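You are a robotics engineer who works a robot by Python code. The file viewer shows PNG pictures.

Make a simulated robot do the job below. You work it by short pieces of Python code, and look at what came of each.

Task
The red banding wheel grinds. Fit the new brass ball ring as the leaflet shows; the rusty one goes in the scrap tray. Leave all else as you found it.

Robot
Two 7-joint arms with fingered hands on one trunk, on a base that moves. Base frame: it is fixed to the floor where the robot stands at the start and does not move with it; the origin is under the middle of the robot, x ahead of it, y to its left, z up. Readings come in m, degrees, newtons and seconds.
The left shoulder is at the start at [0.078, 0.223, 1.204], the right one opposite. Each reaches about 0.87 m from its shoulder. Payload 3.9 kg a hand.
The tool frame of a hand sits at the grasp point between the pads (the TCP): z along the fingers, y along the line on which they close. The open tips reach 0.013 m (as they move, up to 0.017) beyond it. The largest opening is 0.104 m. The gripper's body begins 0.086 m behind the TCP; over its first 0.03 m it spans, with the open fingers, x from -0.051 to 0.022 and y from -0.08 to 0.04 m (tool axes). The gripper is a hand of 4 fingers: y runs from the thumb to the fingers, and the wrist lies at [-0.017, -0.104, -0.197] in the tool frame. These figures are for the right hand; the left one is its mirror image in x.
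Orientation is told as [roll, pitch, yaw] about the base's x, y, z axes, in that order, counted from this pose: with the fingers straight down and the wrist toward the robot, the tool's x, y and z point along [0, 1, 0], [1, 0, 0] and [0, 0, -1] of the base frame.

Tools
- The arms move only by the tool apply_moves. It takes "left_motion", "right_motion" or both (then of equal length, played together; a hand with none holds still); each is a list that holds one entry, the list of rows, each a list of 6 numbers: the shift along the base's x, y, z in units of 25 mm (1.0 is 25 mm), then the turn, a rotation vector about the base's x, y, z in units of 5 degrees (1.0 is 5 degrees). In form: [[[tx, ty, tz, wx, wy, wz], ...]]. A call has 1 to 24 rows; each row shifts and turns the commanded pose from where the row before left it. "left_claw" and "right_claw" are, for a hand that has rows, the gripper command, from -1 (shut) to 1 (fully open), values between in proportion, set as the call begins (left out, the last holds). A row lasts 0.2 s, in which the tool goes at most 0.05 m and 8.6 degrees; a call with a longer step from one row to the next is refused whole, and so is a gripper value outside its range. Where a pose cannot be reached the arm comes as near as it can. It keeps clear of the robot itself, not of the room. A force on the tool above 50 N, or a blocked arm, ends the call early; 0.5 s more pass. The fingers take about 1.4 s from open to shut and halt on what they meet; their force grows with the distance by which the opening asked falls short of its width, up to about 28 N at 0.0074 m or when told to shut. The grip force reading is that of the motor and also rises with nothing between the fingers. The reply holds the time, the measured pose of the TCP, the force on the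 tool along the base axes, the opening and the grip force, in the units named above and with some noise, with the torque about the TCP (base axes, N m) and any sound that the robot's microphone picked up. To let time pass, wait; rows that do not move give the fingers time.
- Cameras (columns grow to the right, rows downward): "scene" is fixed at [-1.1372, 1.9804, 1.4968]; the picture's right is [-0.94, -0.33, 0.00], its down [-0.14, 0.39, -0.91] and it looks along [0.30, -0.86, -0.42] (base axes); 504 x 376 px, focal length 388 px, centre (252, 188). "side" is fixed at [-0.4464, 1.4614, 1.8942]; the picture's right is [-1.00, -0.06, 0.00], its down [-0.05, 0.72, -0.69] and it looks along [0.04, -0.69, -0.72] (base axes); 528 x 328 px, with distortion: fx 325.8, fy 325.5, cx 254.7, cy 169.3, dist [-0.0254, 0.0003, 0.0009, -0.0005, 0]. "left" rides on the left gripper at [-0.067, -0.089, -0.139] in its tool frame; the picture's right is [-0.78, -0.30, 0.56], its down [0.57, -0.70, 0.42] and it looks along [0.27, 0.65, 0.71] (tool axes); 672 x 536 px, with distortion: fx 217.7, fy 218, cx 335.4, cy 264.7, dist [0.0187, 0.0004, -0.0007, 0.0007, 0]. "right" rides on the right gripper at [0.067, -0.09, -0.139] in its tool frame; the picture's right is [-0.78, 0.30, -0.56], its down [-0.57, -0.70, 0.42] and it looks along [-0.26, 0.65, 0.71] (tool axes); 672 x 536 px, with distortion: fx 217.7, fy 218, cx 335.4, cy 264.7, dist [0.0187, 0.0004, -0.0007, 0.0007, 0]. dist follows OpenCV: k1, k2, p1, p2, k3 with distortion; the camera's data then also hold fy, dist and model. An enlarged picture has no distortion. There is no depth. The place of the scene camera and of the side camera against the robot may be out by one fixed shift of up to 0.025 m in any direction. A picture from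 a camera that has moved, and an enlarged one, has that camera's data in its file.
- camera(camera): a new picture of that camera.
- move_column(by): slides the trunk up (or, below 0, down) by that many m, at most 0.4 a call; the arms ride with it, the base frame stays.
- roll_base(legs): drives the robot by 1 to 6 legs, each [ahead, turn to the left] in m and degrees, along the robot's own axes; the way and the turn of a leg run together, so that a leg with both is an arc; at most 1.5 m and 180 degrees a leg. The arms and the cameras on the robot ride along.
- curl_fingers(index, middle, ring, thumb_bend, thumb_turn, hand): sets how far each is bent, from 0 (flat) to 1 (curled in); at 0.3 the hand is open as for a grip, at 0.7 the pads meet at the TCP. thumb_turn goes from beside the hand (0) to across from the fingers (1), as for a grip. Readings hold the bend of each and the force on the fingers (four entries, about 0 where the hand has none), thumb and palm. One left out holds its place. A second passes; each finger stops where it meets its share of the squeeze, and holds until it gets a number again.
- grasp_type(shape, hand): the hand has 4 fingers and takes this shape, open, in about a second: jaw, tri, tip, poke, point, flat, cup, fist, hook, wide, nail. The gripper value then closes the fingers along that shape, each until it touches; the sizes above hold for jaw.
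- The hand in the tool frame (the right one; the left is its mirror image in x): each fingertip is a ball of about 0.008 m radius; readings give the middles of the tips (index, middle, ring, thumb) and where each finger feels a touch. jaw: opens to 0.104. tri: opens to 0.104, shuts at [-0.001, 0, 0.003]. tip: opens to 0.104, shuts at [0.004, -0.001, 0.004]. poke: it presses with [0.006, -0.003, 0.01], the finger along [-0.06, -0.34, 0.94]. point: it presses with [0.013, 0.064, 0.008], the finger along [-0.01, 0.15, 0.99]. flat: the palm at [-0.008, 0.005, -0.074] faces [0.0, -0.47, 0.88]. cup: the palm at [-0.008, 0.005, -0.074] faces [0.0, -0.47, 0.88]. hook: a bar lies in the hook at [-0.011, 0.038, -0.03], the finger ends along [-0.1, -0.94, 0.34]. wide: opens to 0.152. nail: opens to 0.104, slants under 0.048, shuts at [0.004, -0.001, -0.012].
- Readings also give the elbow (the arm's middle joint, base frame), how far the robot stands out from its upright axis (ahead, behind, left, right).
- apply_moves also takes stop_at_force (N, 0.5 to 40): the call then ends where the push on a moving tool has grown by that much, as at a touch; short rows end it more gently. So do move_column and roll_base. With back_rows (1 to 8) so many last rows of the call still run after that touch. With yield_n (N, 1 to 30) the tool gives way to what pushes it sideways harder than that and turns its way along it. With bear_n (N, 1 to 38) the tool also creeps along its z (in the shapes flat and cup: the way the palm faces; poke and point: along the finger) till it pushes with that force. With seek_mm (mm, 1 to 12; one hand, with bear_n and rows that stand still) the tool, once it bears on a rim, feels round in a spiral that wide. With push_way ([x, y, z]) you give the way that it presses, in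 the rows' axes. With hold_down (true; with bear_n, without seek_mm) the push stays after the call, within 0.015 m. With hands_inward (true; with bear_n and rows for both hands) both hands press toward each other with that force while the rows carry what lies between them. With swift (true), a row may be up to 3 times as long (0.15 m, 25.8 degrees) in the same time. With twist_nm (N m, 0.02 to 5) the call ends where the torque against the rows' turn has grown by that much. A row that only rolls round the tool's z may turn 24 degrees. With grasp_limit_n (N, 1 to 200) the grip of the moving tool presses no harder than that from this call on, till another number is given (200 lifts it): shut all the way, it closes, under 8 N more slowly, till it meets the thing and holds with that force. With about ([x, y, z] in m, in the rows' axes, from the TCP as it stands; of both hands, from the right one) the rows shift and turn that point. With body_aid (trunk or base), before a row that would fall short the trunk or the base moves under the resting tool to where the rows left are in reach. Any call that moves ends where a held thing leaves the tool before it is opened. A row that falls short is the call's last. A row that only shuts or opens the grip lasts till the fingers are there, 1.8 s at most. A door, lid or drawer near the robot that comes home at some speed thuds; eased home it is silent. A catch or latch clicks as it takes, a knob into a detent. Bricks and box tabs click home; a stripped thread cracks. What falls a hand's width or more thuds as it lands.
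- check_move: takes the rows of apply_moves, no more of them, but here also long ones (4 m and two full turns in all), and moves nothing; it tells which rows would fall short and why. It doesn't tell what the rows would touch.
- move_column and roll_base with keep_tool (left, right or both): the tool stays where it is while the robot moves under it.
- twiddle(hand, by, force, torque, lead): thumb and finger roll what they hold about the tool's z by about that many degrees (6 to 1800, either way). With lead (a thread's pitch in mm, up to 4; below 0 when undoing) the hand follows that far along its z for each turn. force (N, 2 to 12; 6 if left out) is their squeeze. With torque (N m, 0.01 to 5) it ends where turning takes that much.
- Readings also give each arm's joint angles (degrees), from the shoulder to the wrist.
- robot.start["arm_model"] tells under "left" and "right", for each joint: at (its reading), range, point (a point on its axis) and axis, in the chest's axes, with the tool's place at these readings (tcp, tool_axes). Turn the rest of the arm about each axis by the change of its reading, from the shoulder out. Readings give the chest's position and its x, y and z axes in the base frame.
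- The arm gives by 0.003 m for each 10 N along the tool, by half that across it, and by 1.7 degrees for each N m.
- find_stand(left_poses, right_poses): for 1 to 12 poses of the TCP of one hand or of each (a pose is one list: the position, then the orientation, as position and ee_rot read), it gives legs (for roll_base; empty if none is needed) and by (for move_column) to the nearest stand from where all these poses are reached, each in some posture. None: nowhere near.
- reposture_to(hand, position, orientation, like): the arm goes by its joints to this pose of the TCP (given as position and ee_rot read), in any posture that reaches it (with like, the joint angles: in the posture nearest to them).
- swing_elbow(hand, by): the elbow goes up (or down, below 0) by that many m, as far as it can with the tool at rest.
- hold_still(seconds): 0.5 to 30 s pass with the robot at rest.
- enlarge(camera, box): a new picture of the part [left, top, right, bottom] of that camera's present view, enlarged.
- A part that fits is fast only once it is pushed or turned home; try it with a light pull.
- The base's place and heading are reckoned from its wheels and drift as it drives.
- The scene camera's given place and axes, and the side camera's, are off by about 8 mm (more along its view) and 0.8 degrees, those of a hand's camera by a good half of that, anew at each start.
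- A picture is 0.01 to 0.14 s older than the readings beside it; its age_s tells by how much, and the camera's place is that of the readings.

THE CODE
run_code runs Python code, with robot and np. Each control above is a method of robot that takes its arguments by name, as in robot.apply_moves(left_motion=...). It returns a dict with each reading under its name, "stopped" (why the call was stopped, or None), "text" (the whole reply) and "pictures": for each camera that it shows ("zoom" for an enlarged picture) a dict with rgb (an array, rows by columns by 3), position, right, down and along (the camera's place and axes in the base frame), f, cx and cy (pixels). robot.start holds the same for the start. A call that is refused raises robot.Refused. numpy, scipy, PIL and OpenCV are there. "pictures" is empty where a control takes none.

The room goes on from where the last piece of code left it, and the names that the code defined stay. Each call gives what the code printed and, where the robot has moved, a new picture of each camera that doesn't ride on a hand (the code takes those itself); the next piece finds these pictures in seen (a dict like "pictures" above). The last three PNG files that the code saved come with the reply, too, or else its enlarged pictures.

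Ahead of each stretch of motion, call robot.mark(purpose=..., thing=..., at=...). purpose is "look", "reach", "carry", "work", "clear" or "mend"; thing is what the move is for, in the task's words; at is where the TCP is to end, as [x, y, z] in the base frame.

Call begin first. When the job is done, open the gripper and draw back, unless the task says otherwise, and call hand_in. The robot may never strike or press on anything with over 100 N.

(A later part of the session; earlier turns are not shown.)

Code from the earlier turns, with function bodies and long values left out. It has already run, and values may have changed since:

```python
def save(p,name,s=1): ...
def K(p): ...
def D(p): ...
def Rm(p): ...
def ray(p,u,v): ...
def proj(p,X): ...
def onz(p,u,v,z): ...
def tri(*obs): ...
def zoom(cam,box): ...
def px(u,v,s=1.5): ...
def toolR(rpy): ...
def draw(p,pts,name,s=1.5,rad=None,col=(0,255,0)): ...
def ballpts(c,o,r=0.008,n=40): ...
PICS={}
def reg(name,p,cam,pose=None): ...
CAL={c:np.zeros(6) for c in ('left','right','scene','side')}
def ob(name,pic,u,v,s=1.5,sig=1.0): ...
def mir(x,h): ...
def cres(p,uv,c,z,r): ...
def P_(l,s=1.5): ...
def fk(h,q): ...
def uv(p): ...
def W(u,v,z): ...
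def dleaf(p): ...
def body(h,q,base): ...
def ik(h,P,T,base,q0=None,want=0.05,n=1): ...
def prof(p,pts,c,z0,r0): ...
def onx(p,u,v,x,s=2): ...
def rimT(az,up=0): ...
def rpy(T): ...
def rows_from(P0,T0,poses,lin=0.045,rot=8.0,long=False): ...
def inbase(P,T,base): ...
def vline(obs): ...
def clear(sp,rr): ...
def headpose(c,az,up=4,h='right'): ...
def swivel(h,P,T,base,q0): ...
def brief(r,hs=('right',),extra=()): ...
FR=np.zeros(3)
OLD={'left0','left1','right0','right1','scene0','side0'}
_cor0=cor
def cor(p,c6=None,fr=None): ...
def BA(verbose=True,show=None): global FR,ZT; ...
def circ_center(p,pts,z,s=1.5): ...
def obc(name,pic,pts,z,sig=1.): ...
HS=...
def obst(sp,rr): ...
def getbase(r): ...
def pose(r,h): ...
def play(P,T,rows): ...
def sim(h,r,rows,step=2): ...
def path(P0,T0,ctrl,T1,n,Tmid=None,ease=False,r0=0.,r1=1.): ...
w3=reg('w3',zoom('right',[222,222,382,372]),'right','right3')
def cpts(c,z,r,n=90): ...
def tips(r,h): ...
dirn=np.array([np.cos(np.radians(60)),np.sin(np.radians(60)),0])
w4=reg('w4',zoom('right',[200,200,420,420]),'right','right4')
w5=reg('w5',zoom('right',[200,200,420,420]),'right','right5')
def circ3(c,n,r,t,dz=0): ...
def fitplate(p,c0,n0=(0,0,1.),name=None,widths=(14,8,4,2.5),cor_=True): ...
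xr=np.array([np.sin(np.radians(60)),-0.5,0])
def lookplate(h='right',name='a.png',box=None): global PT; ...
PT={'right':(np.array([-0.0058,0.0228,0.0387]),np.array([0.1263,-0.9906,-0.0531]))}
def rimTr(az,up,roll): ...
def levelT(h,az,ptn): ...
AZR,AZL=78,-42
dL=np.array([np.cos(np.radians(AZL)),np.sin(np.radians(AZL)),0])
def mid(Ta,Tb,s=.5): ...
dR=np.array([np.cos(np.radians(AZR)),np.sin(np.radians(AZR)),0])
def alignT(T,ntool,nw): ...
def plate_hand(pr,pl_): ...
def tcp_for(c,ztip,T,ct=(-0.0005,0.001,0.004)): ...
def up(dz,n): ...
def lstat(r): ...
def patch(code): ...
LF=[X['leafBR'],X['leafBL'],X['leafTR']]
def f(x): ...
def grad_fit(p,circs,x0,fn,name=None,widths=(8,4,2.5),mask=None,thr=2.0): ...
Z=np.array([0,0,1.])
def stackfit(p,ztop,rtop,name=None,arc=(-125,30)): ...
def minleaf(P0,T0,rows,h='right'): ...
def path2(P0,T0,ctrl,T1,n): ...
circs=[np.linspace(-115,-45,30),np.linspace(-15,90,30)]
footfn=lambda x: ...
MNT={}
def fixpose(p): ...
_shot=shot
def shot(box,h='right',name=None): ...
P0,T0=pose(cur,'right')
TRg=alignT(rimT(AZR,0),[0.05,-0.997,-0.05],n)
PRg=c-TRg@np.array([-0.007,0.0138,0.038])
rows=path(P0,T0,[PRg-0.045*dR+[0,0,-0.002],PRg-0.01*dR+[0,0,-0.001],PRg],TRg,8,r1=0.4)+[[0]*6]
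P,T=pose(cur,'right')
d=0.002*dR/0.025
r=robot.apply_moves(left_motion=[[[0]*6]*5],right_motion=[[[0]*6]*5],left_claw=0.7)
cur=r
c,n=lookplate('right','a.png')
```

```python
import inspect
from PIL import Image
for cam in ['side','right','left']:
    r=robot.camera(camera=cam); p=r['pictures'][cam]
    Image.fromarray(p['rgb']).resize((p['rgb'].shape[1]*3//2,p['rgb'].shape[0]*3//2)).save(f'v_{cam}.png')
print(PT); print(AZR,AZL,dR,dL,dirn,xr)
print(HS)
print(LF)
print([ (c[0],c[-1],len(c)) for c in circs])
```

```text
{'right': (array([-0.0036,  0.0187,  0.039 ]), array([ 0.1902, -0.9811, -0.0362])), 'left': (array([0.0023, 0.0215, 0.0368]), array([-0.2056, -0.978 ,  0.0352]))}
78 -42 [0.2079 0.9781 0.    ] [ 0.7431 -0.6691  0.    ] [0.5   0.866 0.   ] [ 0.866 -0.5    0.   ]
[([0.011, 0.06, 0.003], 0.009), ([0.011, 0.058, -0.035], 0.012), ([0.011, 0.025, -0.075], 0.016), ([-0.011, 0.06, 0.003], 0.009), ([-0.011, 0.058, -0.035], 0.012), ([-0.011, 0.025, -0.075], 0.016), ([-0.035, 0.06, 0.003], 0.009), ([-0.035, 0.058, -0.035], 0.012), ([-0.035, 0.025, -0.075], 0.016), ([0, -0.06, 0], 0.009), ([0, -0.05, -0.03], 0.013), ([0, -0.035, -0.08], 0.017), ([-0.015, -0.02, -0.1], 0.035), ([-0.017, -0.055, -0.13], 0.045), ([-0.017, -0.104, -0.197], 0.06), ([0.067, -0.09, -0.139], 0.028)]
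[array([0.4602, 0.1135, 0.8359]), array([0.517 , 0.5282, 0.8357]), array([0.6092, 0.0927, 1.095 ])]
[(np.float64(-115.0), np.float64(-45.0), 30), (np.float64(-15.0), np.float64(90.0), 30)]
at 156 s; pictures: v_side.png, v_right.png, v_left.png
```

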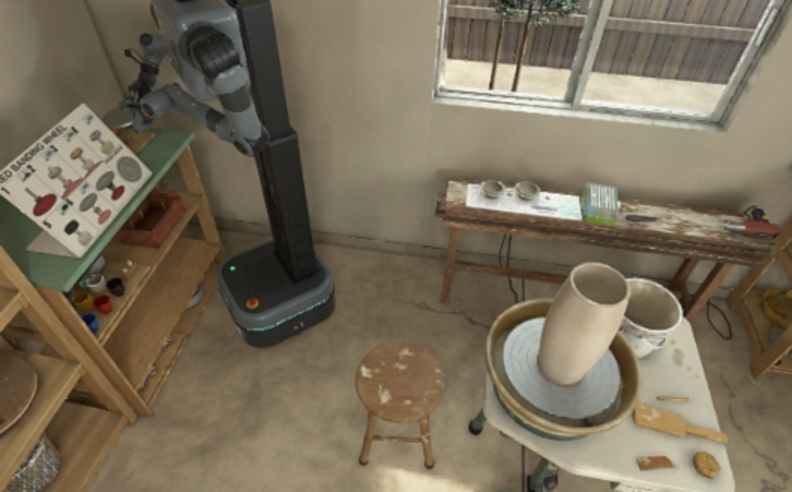

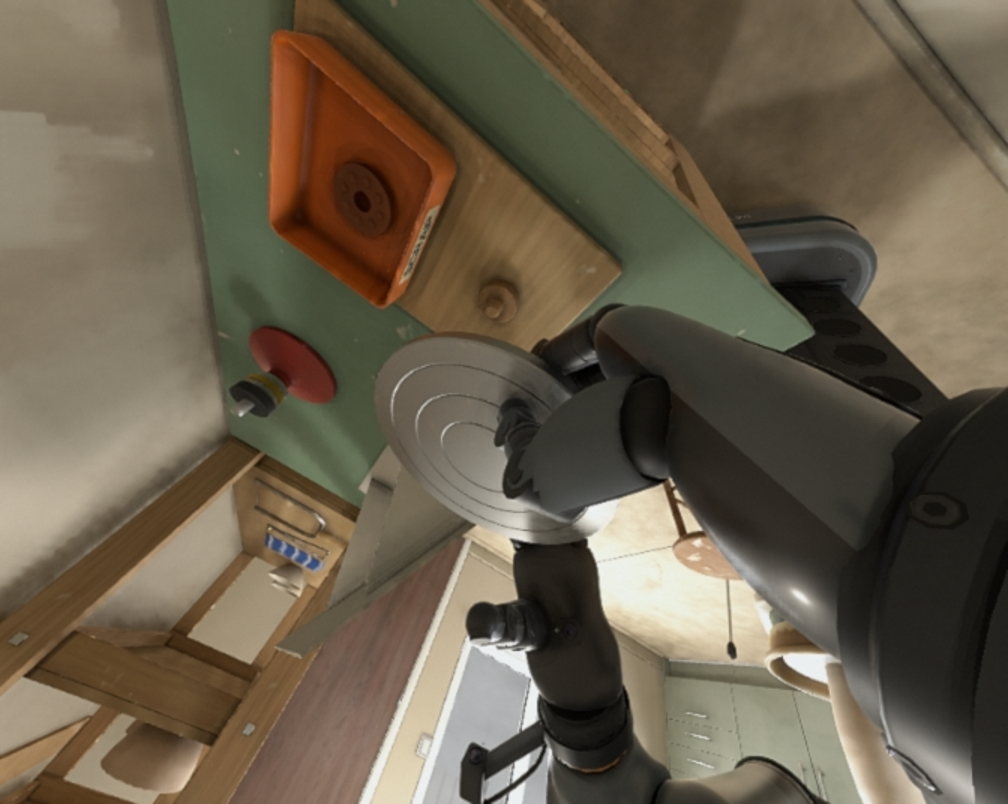

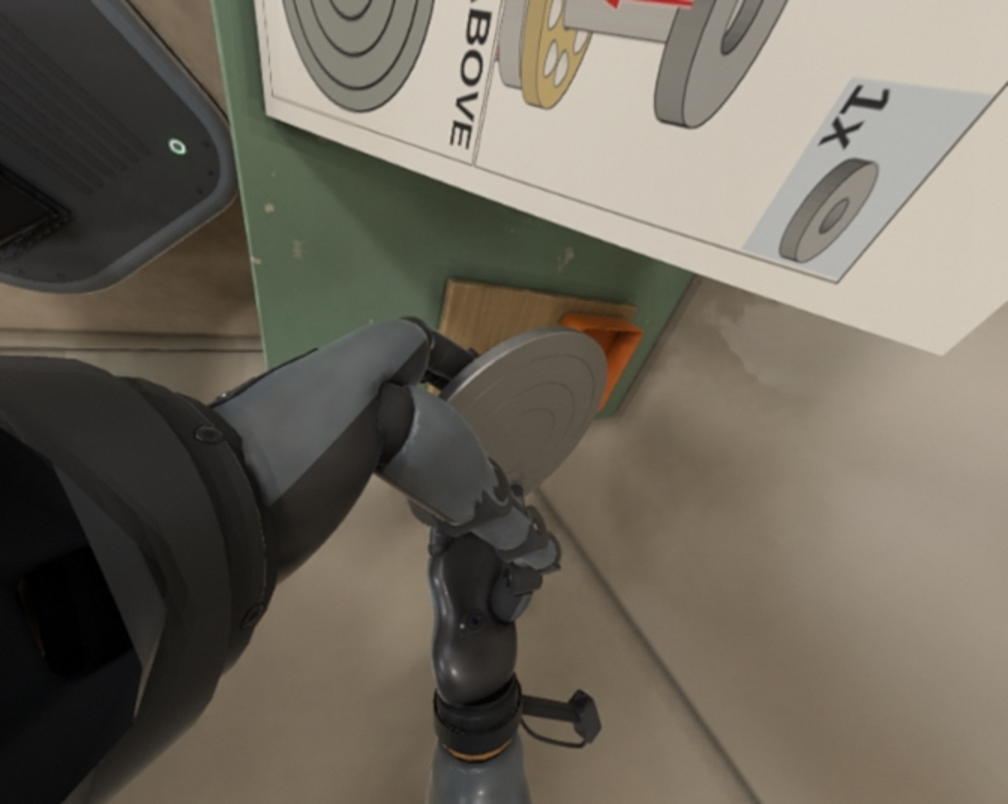

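```python
c,n=lookplate('right','a.png')
PL,TL=pose(cur,'left');PR,TR=pose(cur,'right')
endL=np.array([0.435,0.035,1.015])
rowsL=path2(PL,TL,[PL-0.07*dL,endL+[0.02,0.01,0],endL],TL,10)
sim('left',cur,rowsL,2)
print(minleaf(PL,TL,rowsL,'left'))
T1=alignT(rimT(60,0),PT['right'][1],Z)
tgt=np.array([0.8366,0.2121,0.995])
P1=tgt-T1@PT['right'][0]
print(P1)
rowsR=path2(PR,TR,[PR+[0.11,-0.03,0.01],P1+[0.0,-0.14,0.012],P1],T1,24)
sim('right',cur,rowsR,2)
tt=np.linspace(0,6.283,72)
print([round(dleaf(circ3(P+T@PT['right'][0],T@PT['right'][1],0.085,tt)).min(),3) for P,T in play(PR,TR,rowsR)])
print(np.abs(np.array(rowsR)).max(0))
```

```text
plate [ 0.5726 -0.0421  0.9776] tilt x,y deg [ 7.601  -0.4586] n 233 mad 0.24
in tool [-0.0036  0.0186  0.0389] [ 0.1893 -0.9813 -0.0356] pitch -3.3
   leaf back right table wheel tray | arm-leaf
1 [ 0.525 -0.005  1.003] [0.055 0.372 0.424 0.095 0.262 0.166] 0.181 [-14.   2. -71. 111.  -5. -48. 157.] [0.02 0.21 1.05] 0.0
3 [0.492 0.02  1.006] [0.048 0.407 0.444 0.098 0.277 0.201] 0.212 [-17.   9. -70. 119.  -4. -48. 156.] [-0.01  0.23  1.05] 0.0
5 [0.461 0.035 1.012] [0.061 0.44  0.455 0.104 0.298 0.234] 0.243 [-20.  15. -71. 125.  -4. -48. 155.] [-0.04  0.24  1.06] 0.0
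7 [0.442 0.037 1.015] [0.073 0.46  0.455 0.107 0.315 0.254] 0.261 [-23.  18. -71. 128.  -6. -47. 155.] [-0.06  0.25  1.07] 0.0
9 [0.435 0.035 1.015] [0.079 0.466 0.451 0.107 0.322 0.259] 0.267 [-24.  19. -72. 129.  -7. -46. 155.] [-0.07  0.24  1.07] 0.0
0.04807339505283097
[0.8174 0.1791 1.0153]
   leaf back right table wheel tray | arm-leaf
1 [ 0.573 -0.081  0.999] [0.164 0.262 0.137 0.097 0.293 0.113] 0.327 [-52.   9.  32. 138.  81. -76. 107.] [ 0.16 -0.26  1.14] 0.0
3 [ 0.592 -0.083  1.001] [0.165 0.247 0.138 0.099 0.283 0.099] 0.324 [-49.  10.  33. 136.  81. -76. 108.] [ 0.17 -0.26  1.14] 0.0
5 [ 0.62  -0.081  1.004] [0.163 0.224 0.145 0.101 0.265 0.08 ] 0.316 [-45.  13.  33. 134.  79. -75. 111.] [ 0.19 -0.26  1.12] 0.0
7 [ 0.656 -0.07   1.007] [0.157 0.196 0.163 0.105 0.237 0.067] 0.298 [-39.  15.  32. 131.  76. -74. 116.] [ 0.22 -0.26  1.11] 0.0
9 [ 0.695 -0.048  1.011] [0.15  0.167 0.193 0.108 0.2   0.066] 0.271 [-33.  17.  29. 129.  70. -72. 121.] [ 0.26 -0.26  1.1 ] 0.0
11 [ 0.733 -0.014  1.015] [0.148 0.14  0.234 0.112 0.155 0.067] 0.235 [-26.  19.  25. 126.  62. -69. 128.] [ 0.29 -0.24  1.08] 0.0
13 [0.767 0.027 1.018] [0.148 0.12  0.283 0.114 0.104 0.071] 0.195 [-18.  19.  19. 122.  54. -67. 134.] [ 0.33 -0.22  1.07] 0.0
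15 [0.792 0.072 1.019] [0.119 0.107 0.333 0.115 0.053 0.091] 0.154 [-11.  17.  14. 118.  45. -65. 139.] [ 0.35 -0.19  1.06] 0.0
17 [0.808 0.114 1.019] [0.098 0.103 0.38  0.114 0.01  0.119] 0.113 [ -6.  15.   9. 114.  37. -63. 143.] [ 0.37 -0.16  1.05] 0.0
19 [0.815 0.148 1.017] [0.07  0.101 0.417 0.112 0.001 0.139] 0.079 [ -2.  12.   6. 111.  30. -61. 147.] [ 0.38 -0.14  1.05] 0.0
21 [0.817 0.171 1.016] [ 0.051  0.102  0.442  0.111 -0.001  0.154] 0.057 [  0.  10.   4. 109.  25. -60. 149.] [ 0.38 -0.12  1.05] 0.0
23 [0.817 0.179 1.015] [ 0.044  0.103  0.451  0.11  -0.001  0.159] 0.048 [  1.  10.   3. 108.  24. -59. 150.] [ 0.38 -0.12  1.05] 0.0
[np.float64(0.062), np.float64(0.064), np.float64(0.066), np.float64(0.07), np.float64(0.074), np.float64(0.077), np.float64(0.081), np.float64(0.085), np.float64(0.089), np.float64(0.094), np.float64(0.1), np.float64(0.107), np.float64(0.115), np.float64(0.125), np.float64(0.134), np.float64(0.142), np.float64(0.148), np.float64(0.153), np.float64(0.155), np.float64(0.157), np.float64(0.158), np.float64(0.158), np.float64(0.158), np.float64(0.158)]
[0.7927 0.8873 0.081  0.0201 0.0932 0.2173]
at 156 s; pictures: a.png
```

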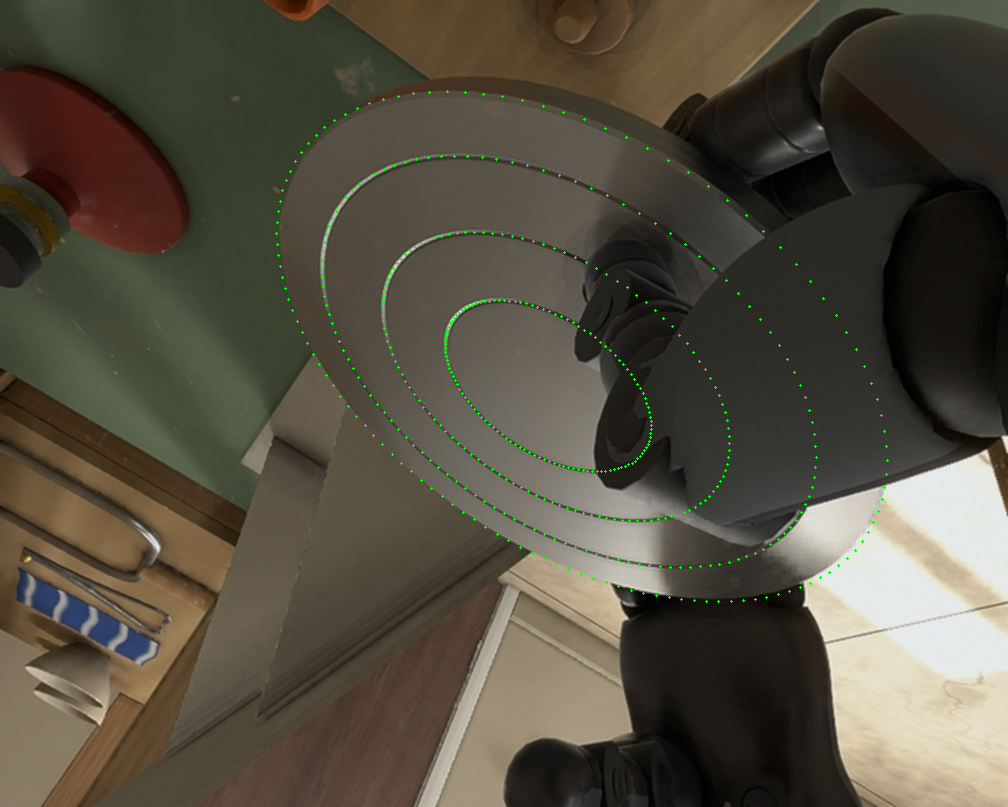

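```python
print([round((0.49-uv(circ3(P+T@PT['right'][0],T@PT['right'][1],0.085,tt))[:,0]).min(),3) for P,T in play(PR,TR,rowsR)])
rowsL2=rowsL+[[0]*6]*(24-len(rowsL))
ck=robot.check_move(left_motion=[rowsL2],right_motion=[rowsR]);print(ck['text'])
```

```text
[np.float64(0.26), np.float64(0.255), np.float64(0.246), np.float64(0.235), np.float64(0.222), np.float64(0.206), np.float64(0.189), np.float64(0.171), np.float64(0.152), np.float64(0.133), np.float64(0.115), np.float64(0.098), np.float64(0.082), np.float64(0.068), np.float64(0.057), np.float64(0.048), np.float64(0.041), np.float64(0.036), np.float64(0.033), np.float64(0.032), np.float64(0.032), np.float64(0.033), np.float64(0.033), np.float64(0.033)]
every row is in reach
left fingertips at the last pose, as now bent (base frame): [[0.455, 0.047, 0.969], [0.44, 0.032, 0.963], [0.423, 0.017, 0.958], [0.429, 0.027, 1.068]]
right fingertips at the last pose, as now bent (base frame): [[0.832, 0.175, 0.982], [0.814, 0.186, 0.982], [0.793, 0.192, 0.977], [0.819, 0.159, 1.002]]
at 156 s; pictures: scene, side
```

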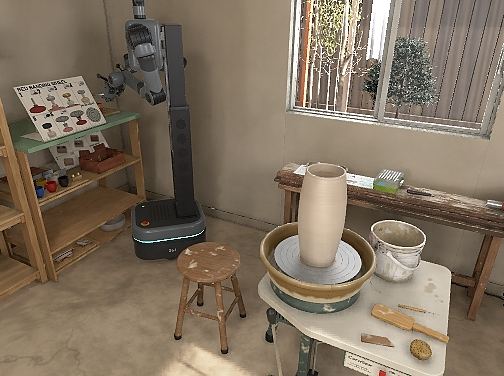

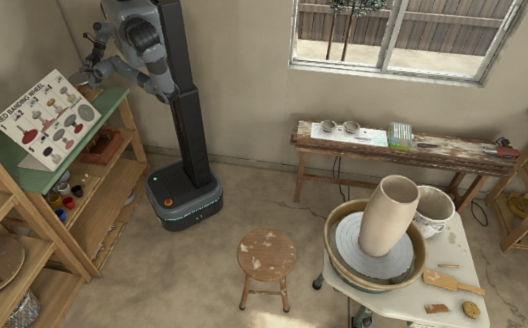

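```python
robot.mark(purpose='carry',thing='head of the red banding wheel',at=[float(v) for v in P1])
cur=robot.apply_moves(left_motion=[rowsL2],right_motion=[rowsR])
brief(cur,['right','left'])
r=robot.camera(camera='right');p=r['pictures']['right'];Image.fromarray(p['rgb']).resize((1008,804)).save('v_right.png')
c,n=lookplate('right','a.png')
```

```text
t 161.3 stopped: None
  right position [0.8154, 0.1796, 1.0152]
  right ee_rot [79.2, 79.1, -40.8]
  right force [1.2, 0.7, -6.0]
  right ft_torque [-0.21, 0.13, -0.01]
  right grip_width 0.0131
  right bend [0.48, 0.52, 0.52, 0.77, 0.98]
  right finger forces [19.5, 9.6, 0.1, 0.0, 22.4, 0.1]
  right fingertips [[0.0107, 0.0347, 0.0052], [-0.011, 0.0305, 0.0052], [-0.0319, 0.0308, 0.0], [0.0104, 0.0162, -0.0155]]
  right joint angles [0.5, 11.2, 1.7, 108.8, 24.2, -58.8, 151.3]
  right elbow [0.3805, -0.1226, 1.0467]
  left position [0.4365, 0.0358, 1.0154]
  left ee_rot [-101.7, 78.0, 36.1]
  left force [0.3, 0.1, -0.3]
  left ft_torque [-0.01, 0.0, 0.03]
  left grip_width 0.0901
  left bend [0.36, 0.36, 0.36, 0.34, 0.98]
  left finger forces [0.0, 0.0, 0.1, 0.0, 0.0, 0.0]
  left fingertips [[-0.0122, 0.0524, 0.0041], [0.0114, 0.0521, 0.0036], [0.0342, 0.052, 0.0015], [0.0005, -0.0526, 0.0032]]
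  left joint angles [-28.9, 15.7, -70.1, 129.0, -4.9, -47.5, 147.4]
  left elbow [-0.0793, 0.2162, 1.0779]
  base [0.1336, 0.0459, 35.8] [0.1361, 0.0423, 1.3331]
  + right_touch [[0.011, 0.0312, 0.0047], [-0.0102, 0.0255, 0.0048], None, [0.0093, 0.0219, -0.0163]]
  + left joints allow a turn about the tool's z of [20.0, 0.0]
  + right joints allow a turn about the tool's z of [70.0, -60.0]
plate [0.8345 0.213  0.9941] tilt x,y deg [ 0.6688 -0.2284] n 236 mad 0.21
in tool [-0.004   0.0193  0.0392] [ 0.1976 -0.9797 -0.033 ] pitch -2.0
at 161 s; pictures: scene, side, v_right.png, a.png
```

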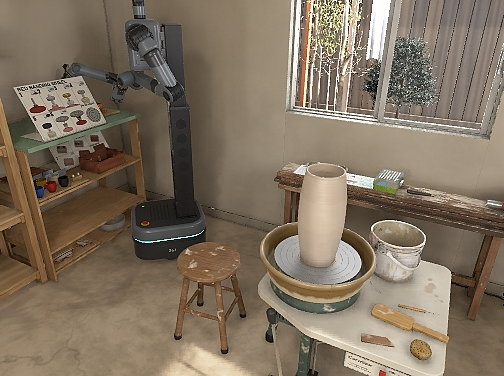

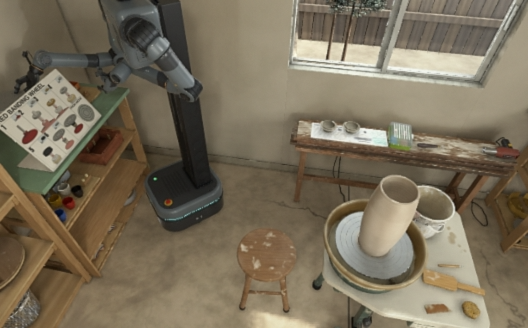

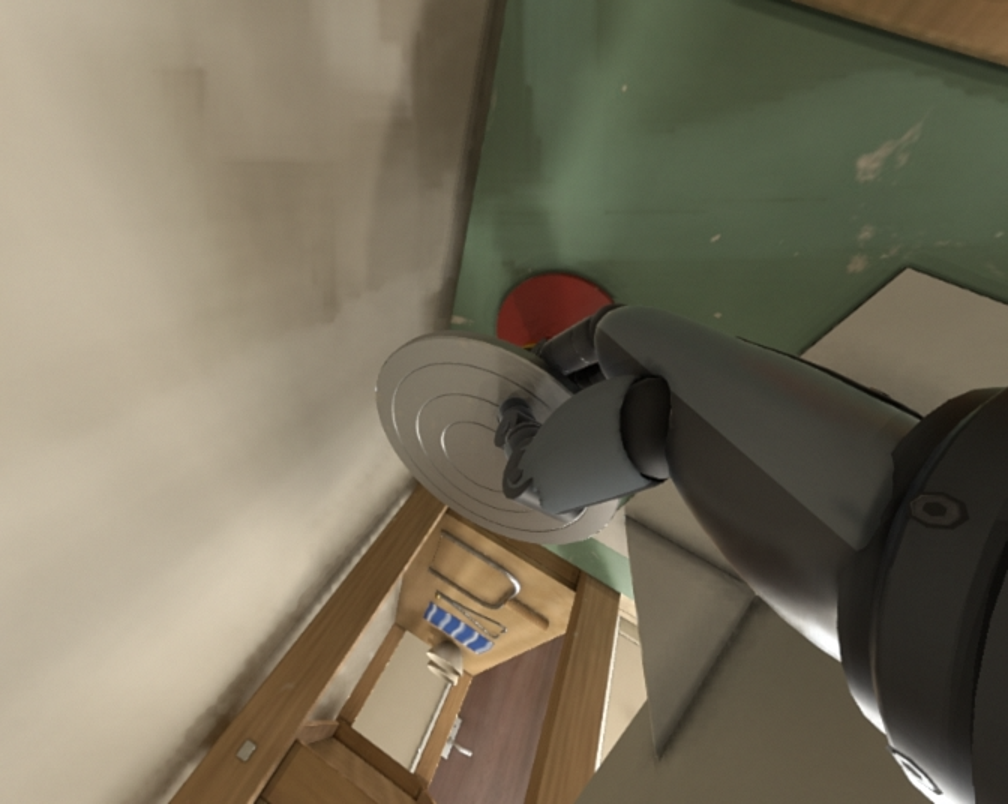

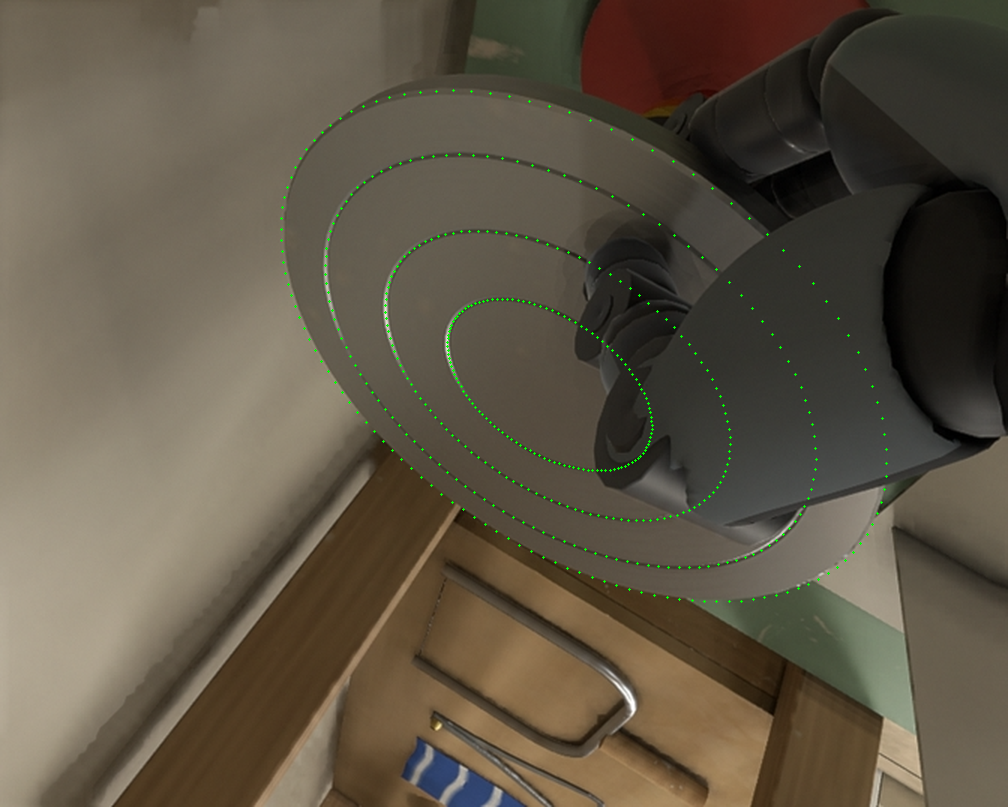

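```python
p=shot([310,160,430,256],'right')
q=cor(p)
ang=np.arange(-180,180,15.)
pts=proj(q,circ3(np.array([0.8366,0.2121,0.837]),Z,0.065,np.radians(ang)))
print([(a,tuple(np.round(x))) for a,x in zip(ang,pts)])
draw(q,np.vstack([circ3(np.array([0.8366,0.2121,z]),Z,0.065,tt) for z in (0.837,0.832)]),'b.png')
Image.fromarray(p['rgb']).save('c.png')
```

```text
[(np.float64(-180.0), (np.float64(111.0), np.float64(307.0))), (np.float64(-165.0), (np.float64(111.0), np.float64(362.0))), (np.float64(-150.0), (np.float64(124.0), np.float64(416.0))), (np.float64(-135.0), (np.float64(149.0), np.float64(465.0))), (np.float64(-120.0), (np.float64(185.0), np.float64(509.0))), (np.float64(-105.0), (np.float64(229.0), np.float64(544.0))), (np.float64(-90.0), (np.float64(279.0), np.float64(571.0))), (np.float64(-75.0), (np.float64(333.0), np.float64(587.0))), (np.float64(-60.0), (np.float64(390.0), np.float64(591.0))), (np.float64(-45.0), (np.float64(445.0), np.float64(583.0))), (np.float64(-30.0), (np.float64(497.0), np.float64(561.0))), (np.float64(-15.0), (np.float64(541.0), np.float64(526.0))), (np.float64(0.0), (np.float64(574.0), np.float64(478.0))), (np.float64(15.0), (np.float64(592.0), np.float64(420.0))), (np.float64(30.0), (np.float64(590.0), np.float64(355.0))), (np.float64(45.0), (np.float64(569.0), np.float64(290.0))), (np.float64(60.0), (np.float64(528.0), np.float64(230.0))), (np.float64(75.0), (np.float64(471.0), np.float64(181.0))), (np.float64(90.0), (np.float64(403.0), np.float64(149.0))), (np.float64(105.0), (np.float64(332.0), np.float64(137.0))), (np.float64(120.0), (np.float64(263.0), np.float64(144.0))), (np.float64(135.0), (np.float64(204.0), np.float64(168.0))), (np.float64(150.0), (np.float64(158.0), np.float64(206.0))), (np.float64(165.0), (np.float64(127.0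), np.float64(254.0)))]
at 161 s; pictures: b.png, c.png
```

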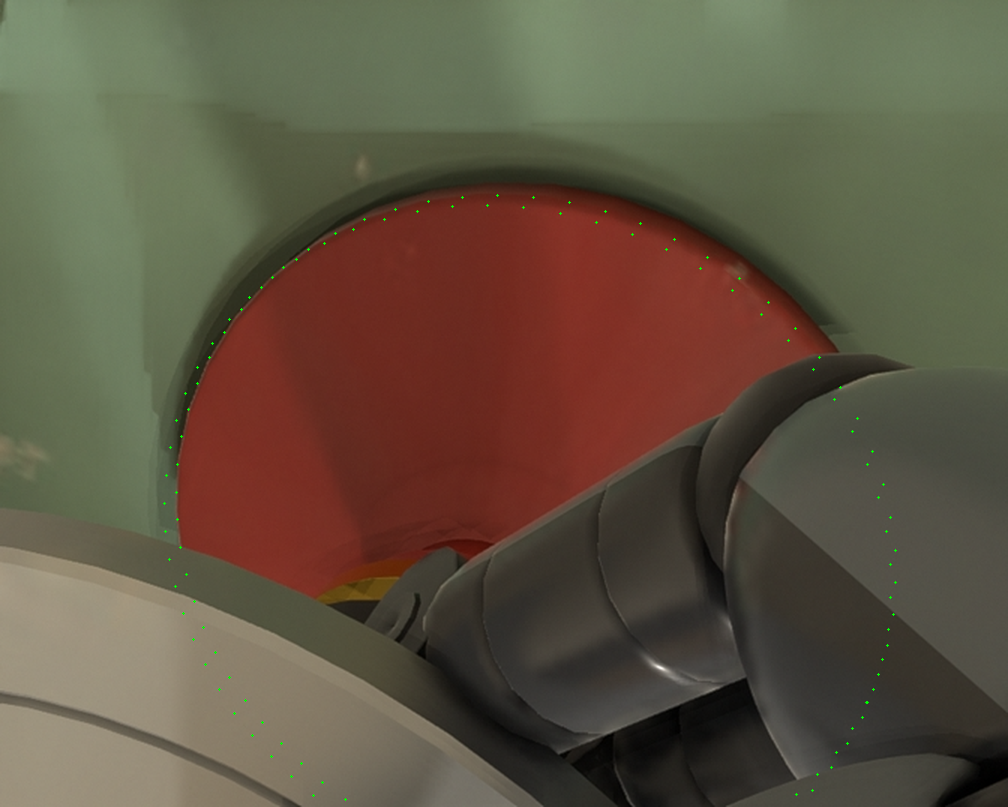

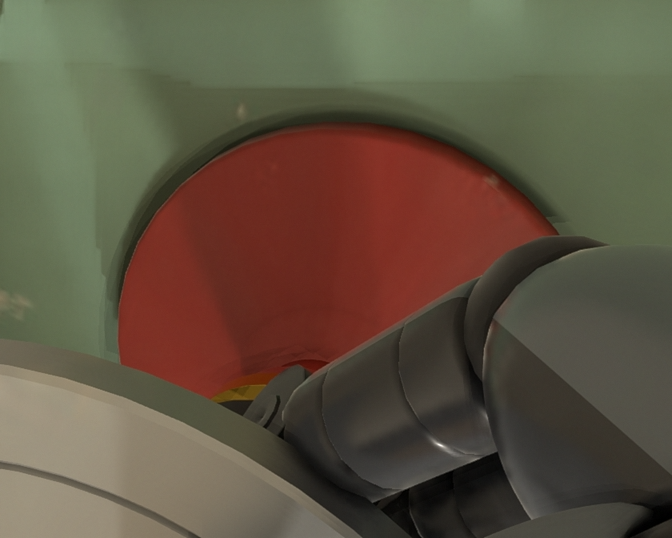

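```python
pfoot=p
fn1=lambda x:[(np.array([x[0],x[1],0.8315]),Z,0.065)]
xf=grad_fit(p,[np.linspace(52,165,60)],[0.8366,0.2121],fn1,name='b.png',widths=(16,8,4))
fn2=lambda x:[(np.array([x[0],x[1],x[2]]),Z,0.065)]
xf2=grad_fit(p,[np.linspace(52,165,60)],[xf[0],xf[1],0.8315],fn2,widths=(8,4))
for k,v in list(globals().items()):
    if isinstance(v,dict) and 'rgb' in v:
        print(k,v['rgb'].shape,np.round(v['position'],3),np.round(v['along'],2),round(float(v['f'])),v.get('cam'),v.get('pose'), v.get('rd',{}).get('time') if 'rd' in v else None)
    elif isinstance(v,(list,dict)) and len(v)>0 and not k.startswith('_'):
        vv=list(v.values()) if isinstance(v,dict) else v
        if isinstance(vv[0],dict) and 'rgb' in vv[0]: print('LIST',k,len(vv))
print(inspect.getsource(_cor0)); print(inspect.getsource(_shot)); print(MNT)
```

```text
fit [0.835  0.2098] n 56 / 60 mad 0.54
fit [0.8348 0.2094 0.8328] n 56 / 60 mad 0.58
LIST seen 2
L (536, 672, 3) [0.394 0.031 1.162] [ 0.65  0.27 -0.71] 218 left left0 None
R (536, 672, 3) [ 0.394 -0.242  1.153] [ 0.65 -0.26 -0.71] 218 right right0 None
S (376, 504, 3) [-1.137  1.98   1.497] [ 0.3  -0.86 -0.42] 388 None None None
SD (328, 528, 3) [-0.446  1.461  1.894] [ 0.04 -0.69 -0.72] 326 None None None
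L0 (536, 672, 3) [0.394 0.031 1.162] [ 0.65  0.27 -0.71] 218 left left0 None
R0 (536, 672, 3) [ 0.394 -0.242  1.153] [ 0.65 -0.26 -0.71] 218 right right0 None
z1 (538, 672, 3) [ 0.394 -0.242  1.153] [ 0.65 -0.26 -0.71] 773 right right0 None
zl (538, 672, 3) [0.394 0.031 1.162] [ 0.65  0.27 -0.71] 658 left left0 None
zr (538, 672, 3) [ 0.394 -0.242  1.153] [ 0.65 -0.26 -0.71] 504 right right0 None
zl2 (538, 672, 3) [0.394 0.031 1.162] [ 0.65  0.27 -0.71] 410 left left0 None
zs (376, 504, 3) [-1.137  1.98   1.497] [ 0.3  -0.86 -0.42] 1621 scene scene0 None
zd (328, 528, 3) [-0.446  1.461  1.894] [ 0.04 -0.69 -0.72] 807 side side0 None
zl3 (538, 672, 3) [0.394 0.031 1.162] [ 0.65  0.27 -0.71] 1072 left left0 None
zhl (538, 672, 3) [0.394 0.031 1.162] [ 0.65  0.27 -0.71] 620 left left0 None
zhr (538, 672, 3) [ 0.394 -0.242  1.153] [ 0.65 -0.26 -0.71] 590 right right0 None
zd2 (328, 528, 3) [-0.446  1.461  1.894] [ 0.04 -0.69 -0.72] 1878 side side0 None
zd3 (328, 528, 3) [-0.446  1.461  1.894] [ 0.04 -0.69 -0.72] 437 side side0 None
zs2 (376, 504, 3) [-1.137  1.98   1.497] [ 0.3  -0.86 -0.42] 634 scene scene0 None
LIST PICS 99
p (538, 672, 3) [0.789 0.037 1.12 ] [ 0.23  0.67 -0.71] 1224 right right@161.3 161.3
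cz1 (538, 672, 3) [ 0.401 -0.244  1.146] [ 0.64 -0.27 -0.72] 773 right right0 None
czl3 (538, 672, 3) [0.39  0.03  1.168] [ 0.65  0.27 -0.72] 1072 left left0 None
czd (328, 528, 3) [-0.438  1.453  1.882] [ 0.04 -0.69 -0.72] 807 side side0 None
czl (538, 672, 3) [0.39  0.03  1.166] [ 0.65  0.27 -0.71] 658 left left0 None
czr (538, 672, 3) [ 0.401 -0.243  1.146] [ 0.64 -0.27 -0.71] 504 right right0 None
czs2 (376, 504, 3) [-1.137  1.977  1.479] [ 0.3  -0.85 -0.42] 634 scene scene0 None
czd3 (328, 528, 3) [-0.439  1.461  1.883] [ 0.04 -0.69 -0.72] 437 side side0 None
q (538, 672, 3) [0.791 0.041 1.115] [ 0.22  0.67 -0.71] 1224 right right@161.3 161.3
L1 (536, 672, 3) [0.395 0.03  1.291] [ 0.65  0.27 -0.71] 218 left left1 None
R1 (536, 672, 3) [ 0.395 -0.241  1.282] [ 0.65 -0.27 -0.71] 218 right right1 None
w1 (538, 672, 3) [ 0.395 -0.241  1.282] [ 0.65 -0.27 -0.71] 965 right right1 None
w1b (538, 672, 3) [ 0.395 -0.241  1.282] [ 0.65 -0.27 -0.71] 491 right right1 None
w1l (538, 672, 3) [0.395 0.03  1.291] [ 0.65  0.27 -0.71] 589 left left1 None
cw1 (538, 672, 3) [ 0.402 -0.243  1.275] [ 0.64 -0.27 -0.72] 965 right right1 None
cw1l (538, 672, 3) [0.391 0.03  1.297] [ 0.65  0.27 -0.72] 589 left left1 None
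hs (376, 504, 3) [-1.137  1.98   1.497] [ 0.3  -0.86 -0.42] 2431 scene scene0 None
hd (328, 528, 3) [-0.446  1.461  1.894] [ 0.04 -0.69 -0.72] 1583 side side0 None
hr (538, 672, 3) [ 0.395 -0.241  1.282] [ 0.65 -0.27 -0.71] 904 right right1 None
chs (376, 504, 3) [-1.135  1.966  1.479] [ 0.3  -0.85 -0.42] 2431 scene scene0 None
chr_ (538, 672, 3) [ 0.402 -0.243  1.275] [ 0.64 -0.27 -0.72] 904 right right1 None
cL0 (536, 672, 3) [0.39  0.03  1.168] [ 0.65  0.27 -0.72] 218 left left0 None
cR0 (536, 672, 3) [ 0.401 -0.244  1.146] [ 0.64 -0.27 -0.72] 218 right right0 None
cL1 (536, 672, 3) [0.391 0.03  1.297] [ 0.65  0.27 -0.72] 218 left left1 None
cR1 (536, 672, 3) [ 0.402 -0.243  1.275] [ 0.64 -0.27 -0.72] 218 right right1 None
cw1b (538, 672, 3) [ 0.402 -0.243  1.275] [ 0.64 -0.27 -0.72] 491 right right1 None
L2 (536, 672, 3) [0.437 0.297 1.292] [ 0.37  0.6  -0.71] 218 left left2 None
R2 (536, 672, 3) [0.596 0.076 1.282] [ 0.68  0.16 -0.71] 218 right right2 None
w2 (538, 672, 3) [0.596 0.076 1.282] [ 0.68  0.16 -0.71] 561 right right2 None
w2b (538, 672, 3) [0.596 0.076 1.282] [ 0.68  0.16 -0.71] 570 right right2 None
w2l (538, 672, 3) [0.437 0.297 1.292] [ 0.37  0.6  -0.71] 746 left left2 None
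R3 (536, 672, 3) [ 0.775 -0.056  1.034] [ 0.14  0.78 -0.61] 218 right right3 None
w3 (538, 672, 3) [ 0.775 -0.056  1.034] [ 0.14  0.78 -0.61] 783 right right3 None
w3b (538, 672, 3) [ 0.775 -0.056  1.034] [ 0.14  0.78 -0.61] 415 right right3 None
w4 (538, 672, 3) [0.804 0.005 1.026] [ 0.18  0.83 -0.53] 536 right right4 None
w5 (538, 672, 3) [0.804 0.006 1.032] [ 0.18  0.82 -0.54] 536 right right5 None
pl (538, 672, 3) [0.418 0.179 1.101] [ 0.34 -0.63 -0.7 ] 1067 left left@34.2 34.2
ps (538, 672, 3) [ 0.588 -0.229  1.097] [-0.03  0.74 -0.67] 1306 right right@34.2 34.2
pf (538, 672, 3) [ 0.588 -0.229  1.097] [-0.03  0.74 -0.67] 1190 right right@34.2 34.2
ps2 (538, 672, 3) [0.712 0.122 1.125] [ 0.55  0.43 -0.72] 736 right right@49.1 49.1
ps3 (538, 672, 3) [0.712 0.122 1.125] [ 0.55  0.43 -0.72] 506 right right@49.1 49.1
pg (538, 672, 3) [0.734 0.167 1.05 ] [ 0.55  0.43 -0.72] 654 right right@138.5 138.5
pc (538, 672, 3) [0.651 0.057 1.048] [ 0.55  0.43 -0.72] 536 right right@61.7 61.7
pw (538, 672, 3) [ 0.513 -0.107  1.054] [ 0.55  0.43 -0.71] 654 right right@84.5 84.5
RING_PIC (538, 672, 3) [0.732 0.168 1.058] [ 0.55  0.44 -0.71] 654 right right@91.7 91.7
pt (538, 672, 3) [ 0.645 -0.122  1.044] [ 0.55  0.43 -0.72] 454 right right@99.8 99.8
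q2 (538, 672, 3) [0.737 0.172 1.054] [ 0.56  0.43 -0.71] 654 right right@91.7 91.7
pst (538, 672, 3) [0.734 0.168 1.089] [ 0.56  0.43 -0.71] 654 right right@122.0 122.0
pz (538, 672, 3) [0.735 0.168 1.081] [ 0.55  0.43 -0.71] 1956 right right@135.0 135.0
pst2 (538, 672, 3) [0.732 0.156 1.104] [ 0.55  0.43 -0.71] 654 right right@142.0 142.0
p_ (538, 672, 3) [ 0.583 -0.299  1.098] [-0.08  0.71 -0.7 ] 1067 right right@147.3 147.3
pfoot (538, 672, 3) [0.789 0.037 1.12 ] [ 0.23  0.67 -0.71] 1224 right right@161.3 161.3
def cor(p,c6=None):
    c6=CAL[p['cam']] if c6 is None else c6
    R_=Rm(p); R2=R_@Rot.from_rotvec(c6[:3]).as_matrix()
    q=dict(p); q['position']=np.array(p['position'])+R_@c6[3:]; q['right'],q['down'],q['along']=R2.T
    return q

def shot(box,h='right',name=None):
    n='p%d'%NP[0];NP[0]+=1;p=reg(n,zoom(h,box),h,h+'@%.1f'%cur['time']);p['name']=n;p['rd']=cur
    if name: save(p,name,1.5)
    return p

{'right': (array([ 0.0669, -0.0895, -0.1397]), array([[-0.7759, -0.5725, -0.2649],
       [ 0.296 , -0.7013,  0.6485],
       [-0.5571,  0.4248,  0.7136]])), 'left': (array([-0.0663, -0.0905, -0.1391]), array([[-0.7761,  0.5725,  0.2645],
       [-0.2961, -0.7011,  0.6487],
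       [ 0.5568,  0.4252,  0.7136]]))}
at 161 s; pictures: b.png
```

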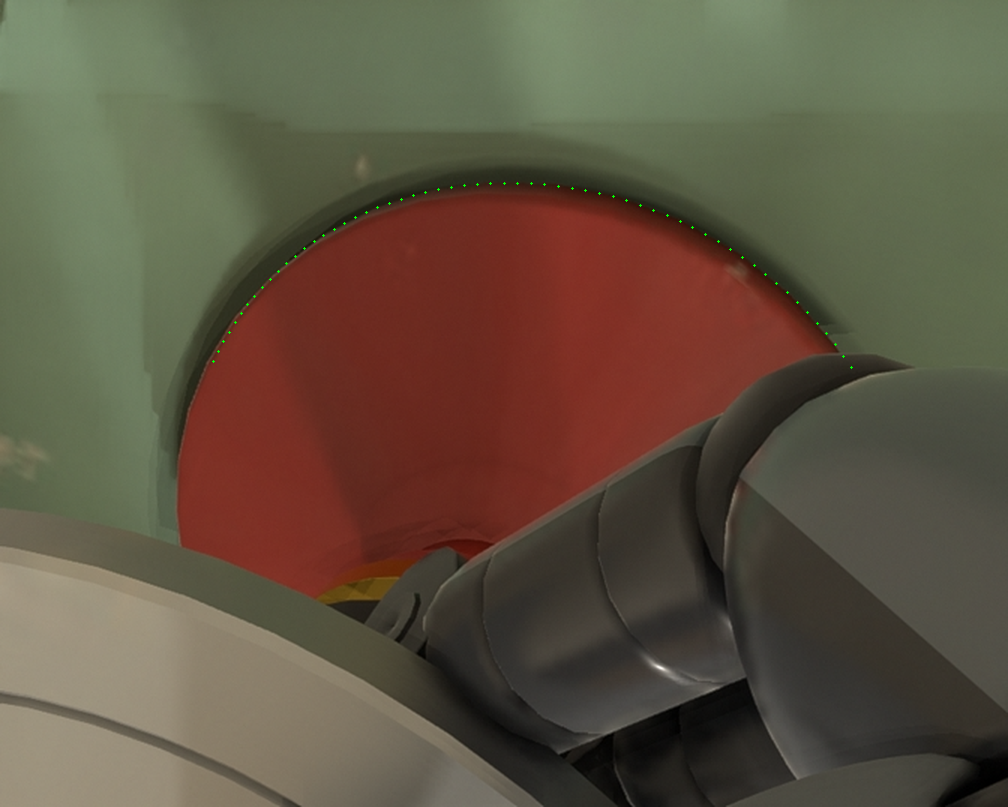

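```python
for k,v in PICS.items():
    if v.get('cam')=='right' and abs(v['along'][0])<0.3 and v['position'][0]>0.74: print(k,v['pose'],np.round(v['position'],4),np.round(v['along'],3),round(float(v['f'])))
print(OLD,FR,CAL['right'])
ps_=[];
for i in range(8):
    z=robot.enlarge(camera='right',box=[310,160,430,256]);zz=z['pictures']['zoom']
    ps_.append(np.r_[zz['position'],zz['along'],zz['right']])
ps_=np.array(ps_);print(ps_.mean(0),ps_.std(0));print(pfoot['position'],pfoot['along'],pfoot['right'])
print([k for k in z.keys()])
Image.fromarray(w4['rgb']).save('a.png');Image.fromarray(w5['rgb']).save('b.png');Image.fromarray(w3['rgb']).save('c.png')
```

```text
R3 right3 [ 0.7751 -0.0562  1.0337] [ 0.141  0.782 -0.607] 218
w3 right3 [ 0.7751 -0.0562  1.0337] [ 0.141  0.782 -0.607] 783
w3b right3 [ 0.7751 -0.0562  1.0337] [ 0.141  0.782 -0.607] 415
w4 right4 [0.8042 0.005  1.0258] [ 0.178  0.828 -0.531] 536
w5 right5 [0.804  0.0061 1.0323] [ 0.178  0.822 -0.542] 536
p6 right@17.2 [0.8127 0.0267 1.0631] [ 0.131  0.704 -0.698] 536
p7 right@17.2 [0.8127 0.0267 1.0631] [ 0.131  0.704 -0.698] 735
p8 right@18.7 [0.8111 0.0335 1.0735] [ 0.143  0.674 -0.724] 536
p9 right@18.7 [0.8111 0.0335 1.0735] [ 0.143  0.674 -0.724] 592
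p10 right@20.0 [0.8112 0.0313 1.0701] [ 0.142  0.683 -0.717] 536
p11 right@22.4 [0.8148 0.0329 1.0672] [ 0.117  0.678 -0.726] 536
p12 right@23.8 [0.8121 0.0296 1.0631] [ 0.131  0.707 -0.695] 536
p13 right@27.3 [0.8021 0.0236 1.1056] [ 0.168  0.73  -0.662] 536
p14 right@27.3 [0.8021 0.0236 1.1056] [ 0.168  0.73  -0.662] 590
p71 right@161.3 [0.7894 0.0373 1.1205] [ 0.226  0.666 -0.711] 536
p72 right@161.3 [0.7894 0.0373 1.1205] [ 0.226  0.666 -0.711] 1224
{'right0', 'scene0', 'left1', 'left0', 'right1', 'side0'} [ 0.0009 -0.0002 -0.0018] [-0.0069  0.0023 -0.0028  0.0005 -0.0008  0.0072]
[ 0.7913  0.0362  1.12    0.227   0.6658 -0.7107 -0.8984 -0.1387 -0.4168] [0. 0. 0. 0. 0. 0. 0. 0. 0.]
[0.7894 0.0373 1.1205] [ 0.2256  0.6657 -0.7113] [-0.8991 -0.1388 -0.4151]
['stopped', 'text', '5.62 times; it has an f, cx and cy of its own', 'pictures']
at 161 s; pictures: a.png, b.png, c.png
```

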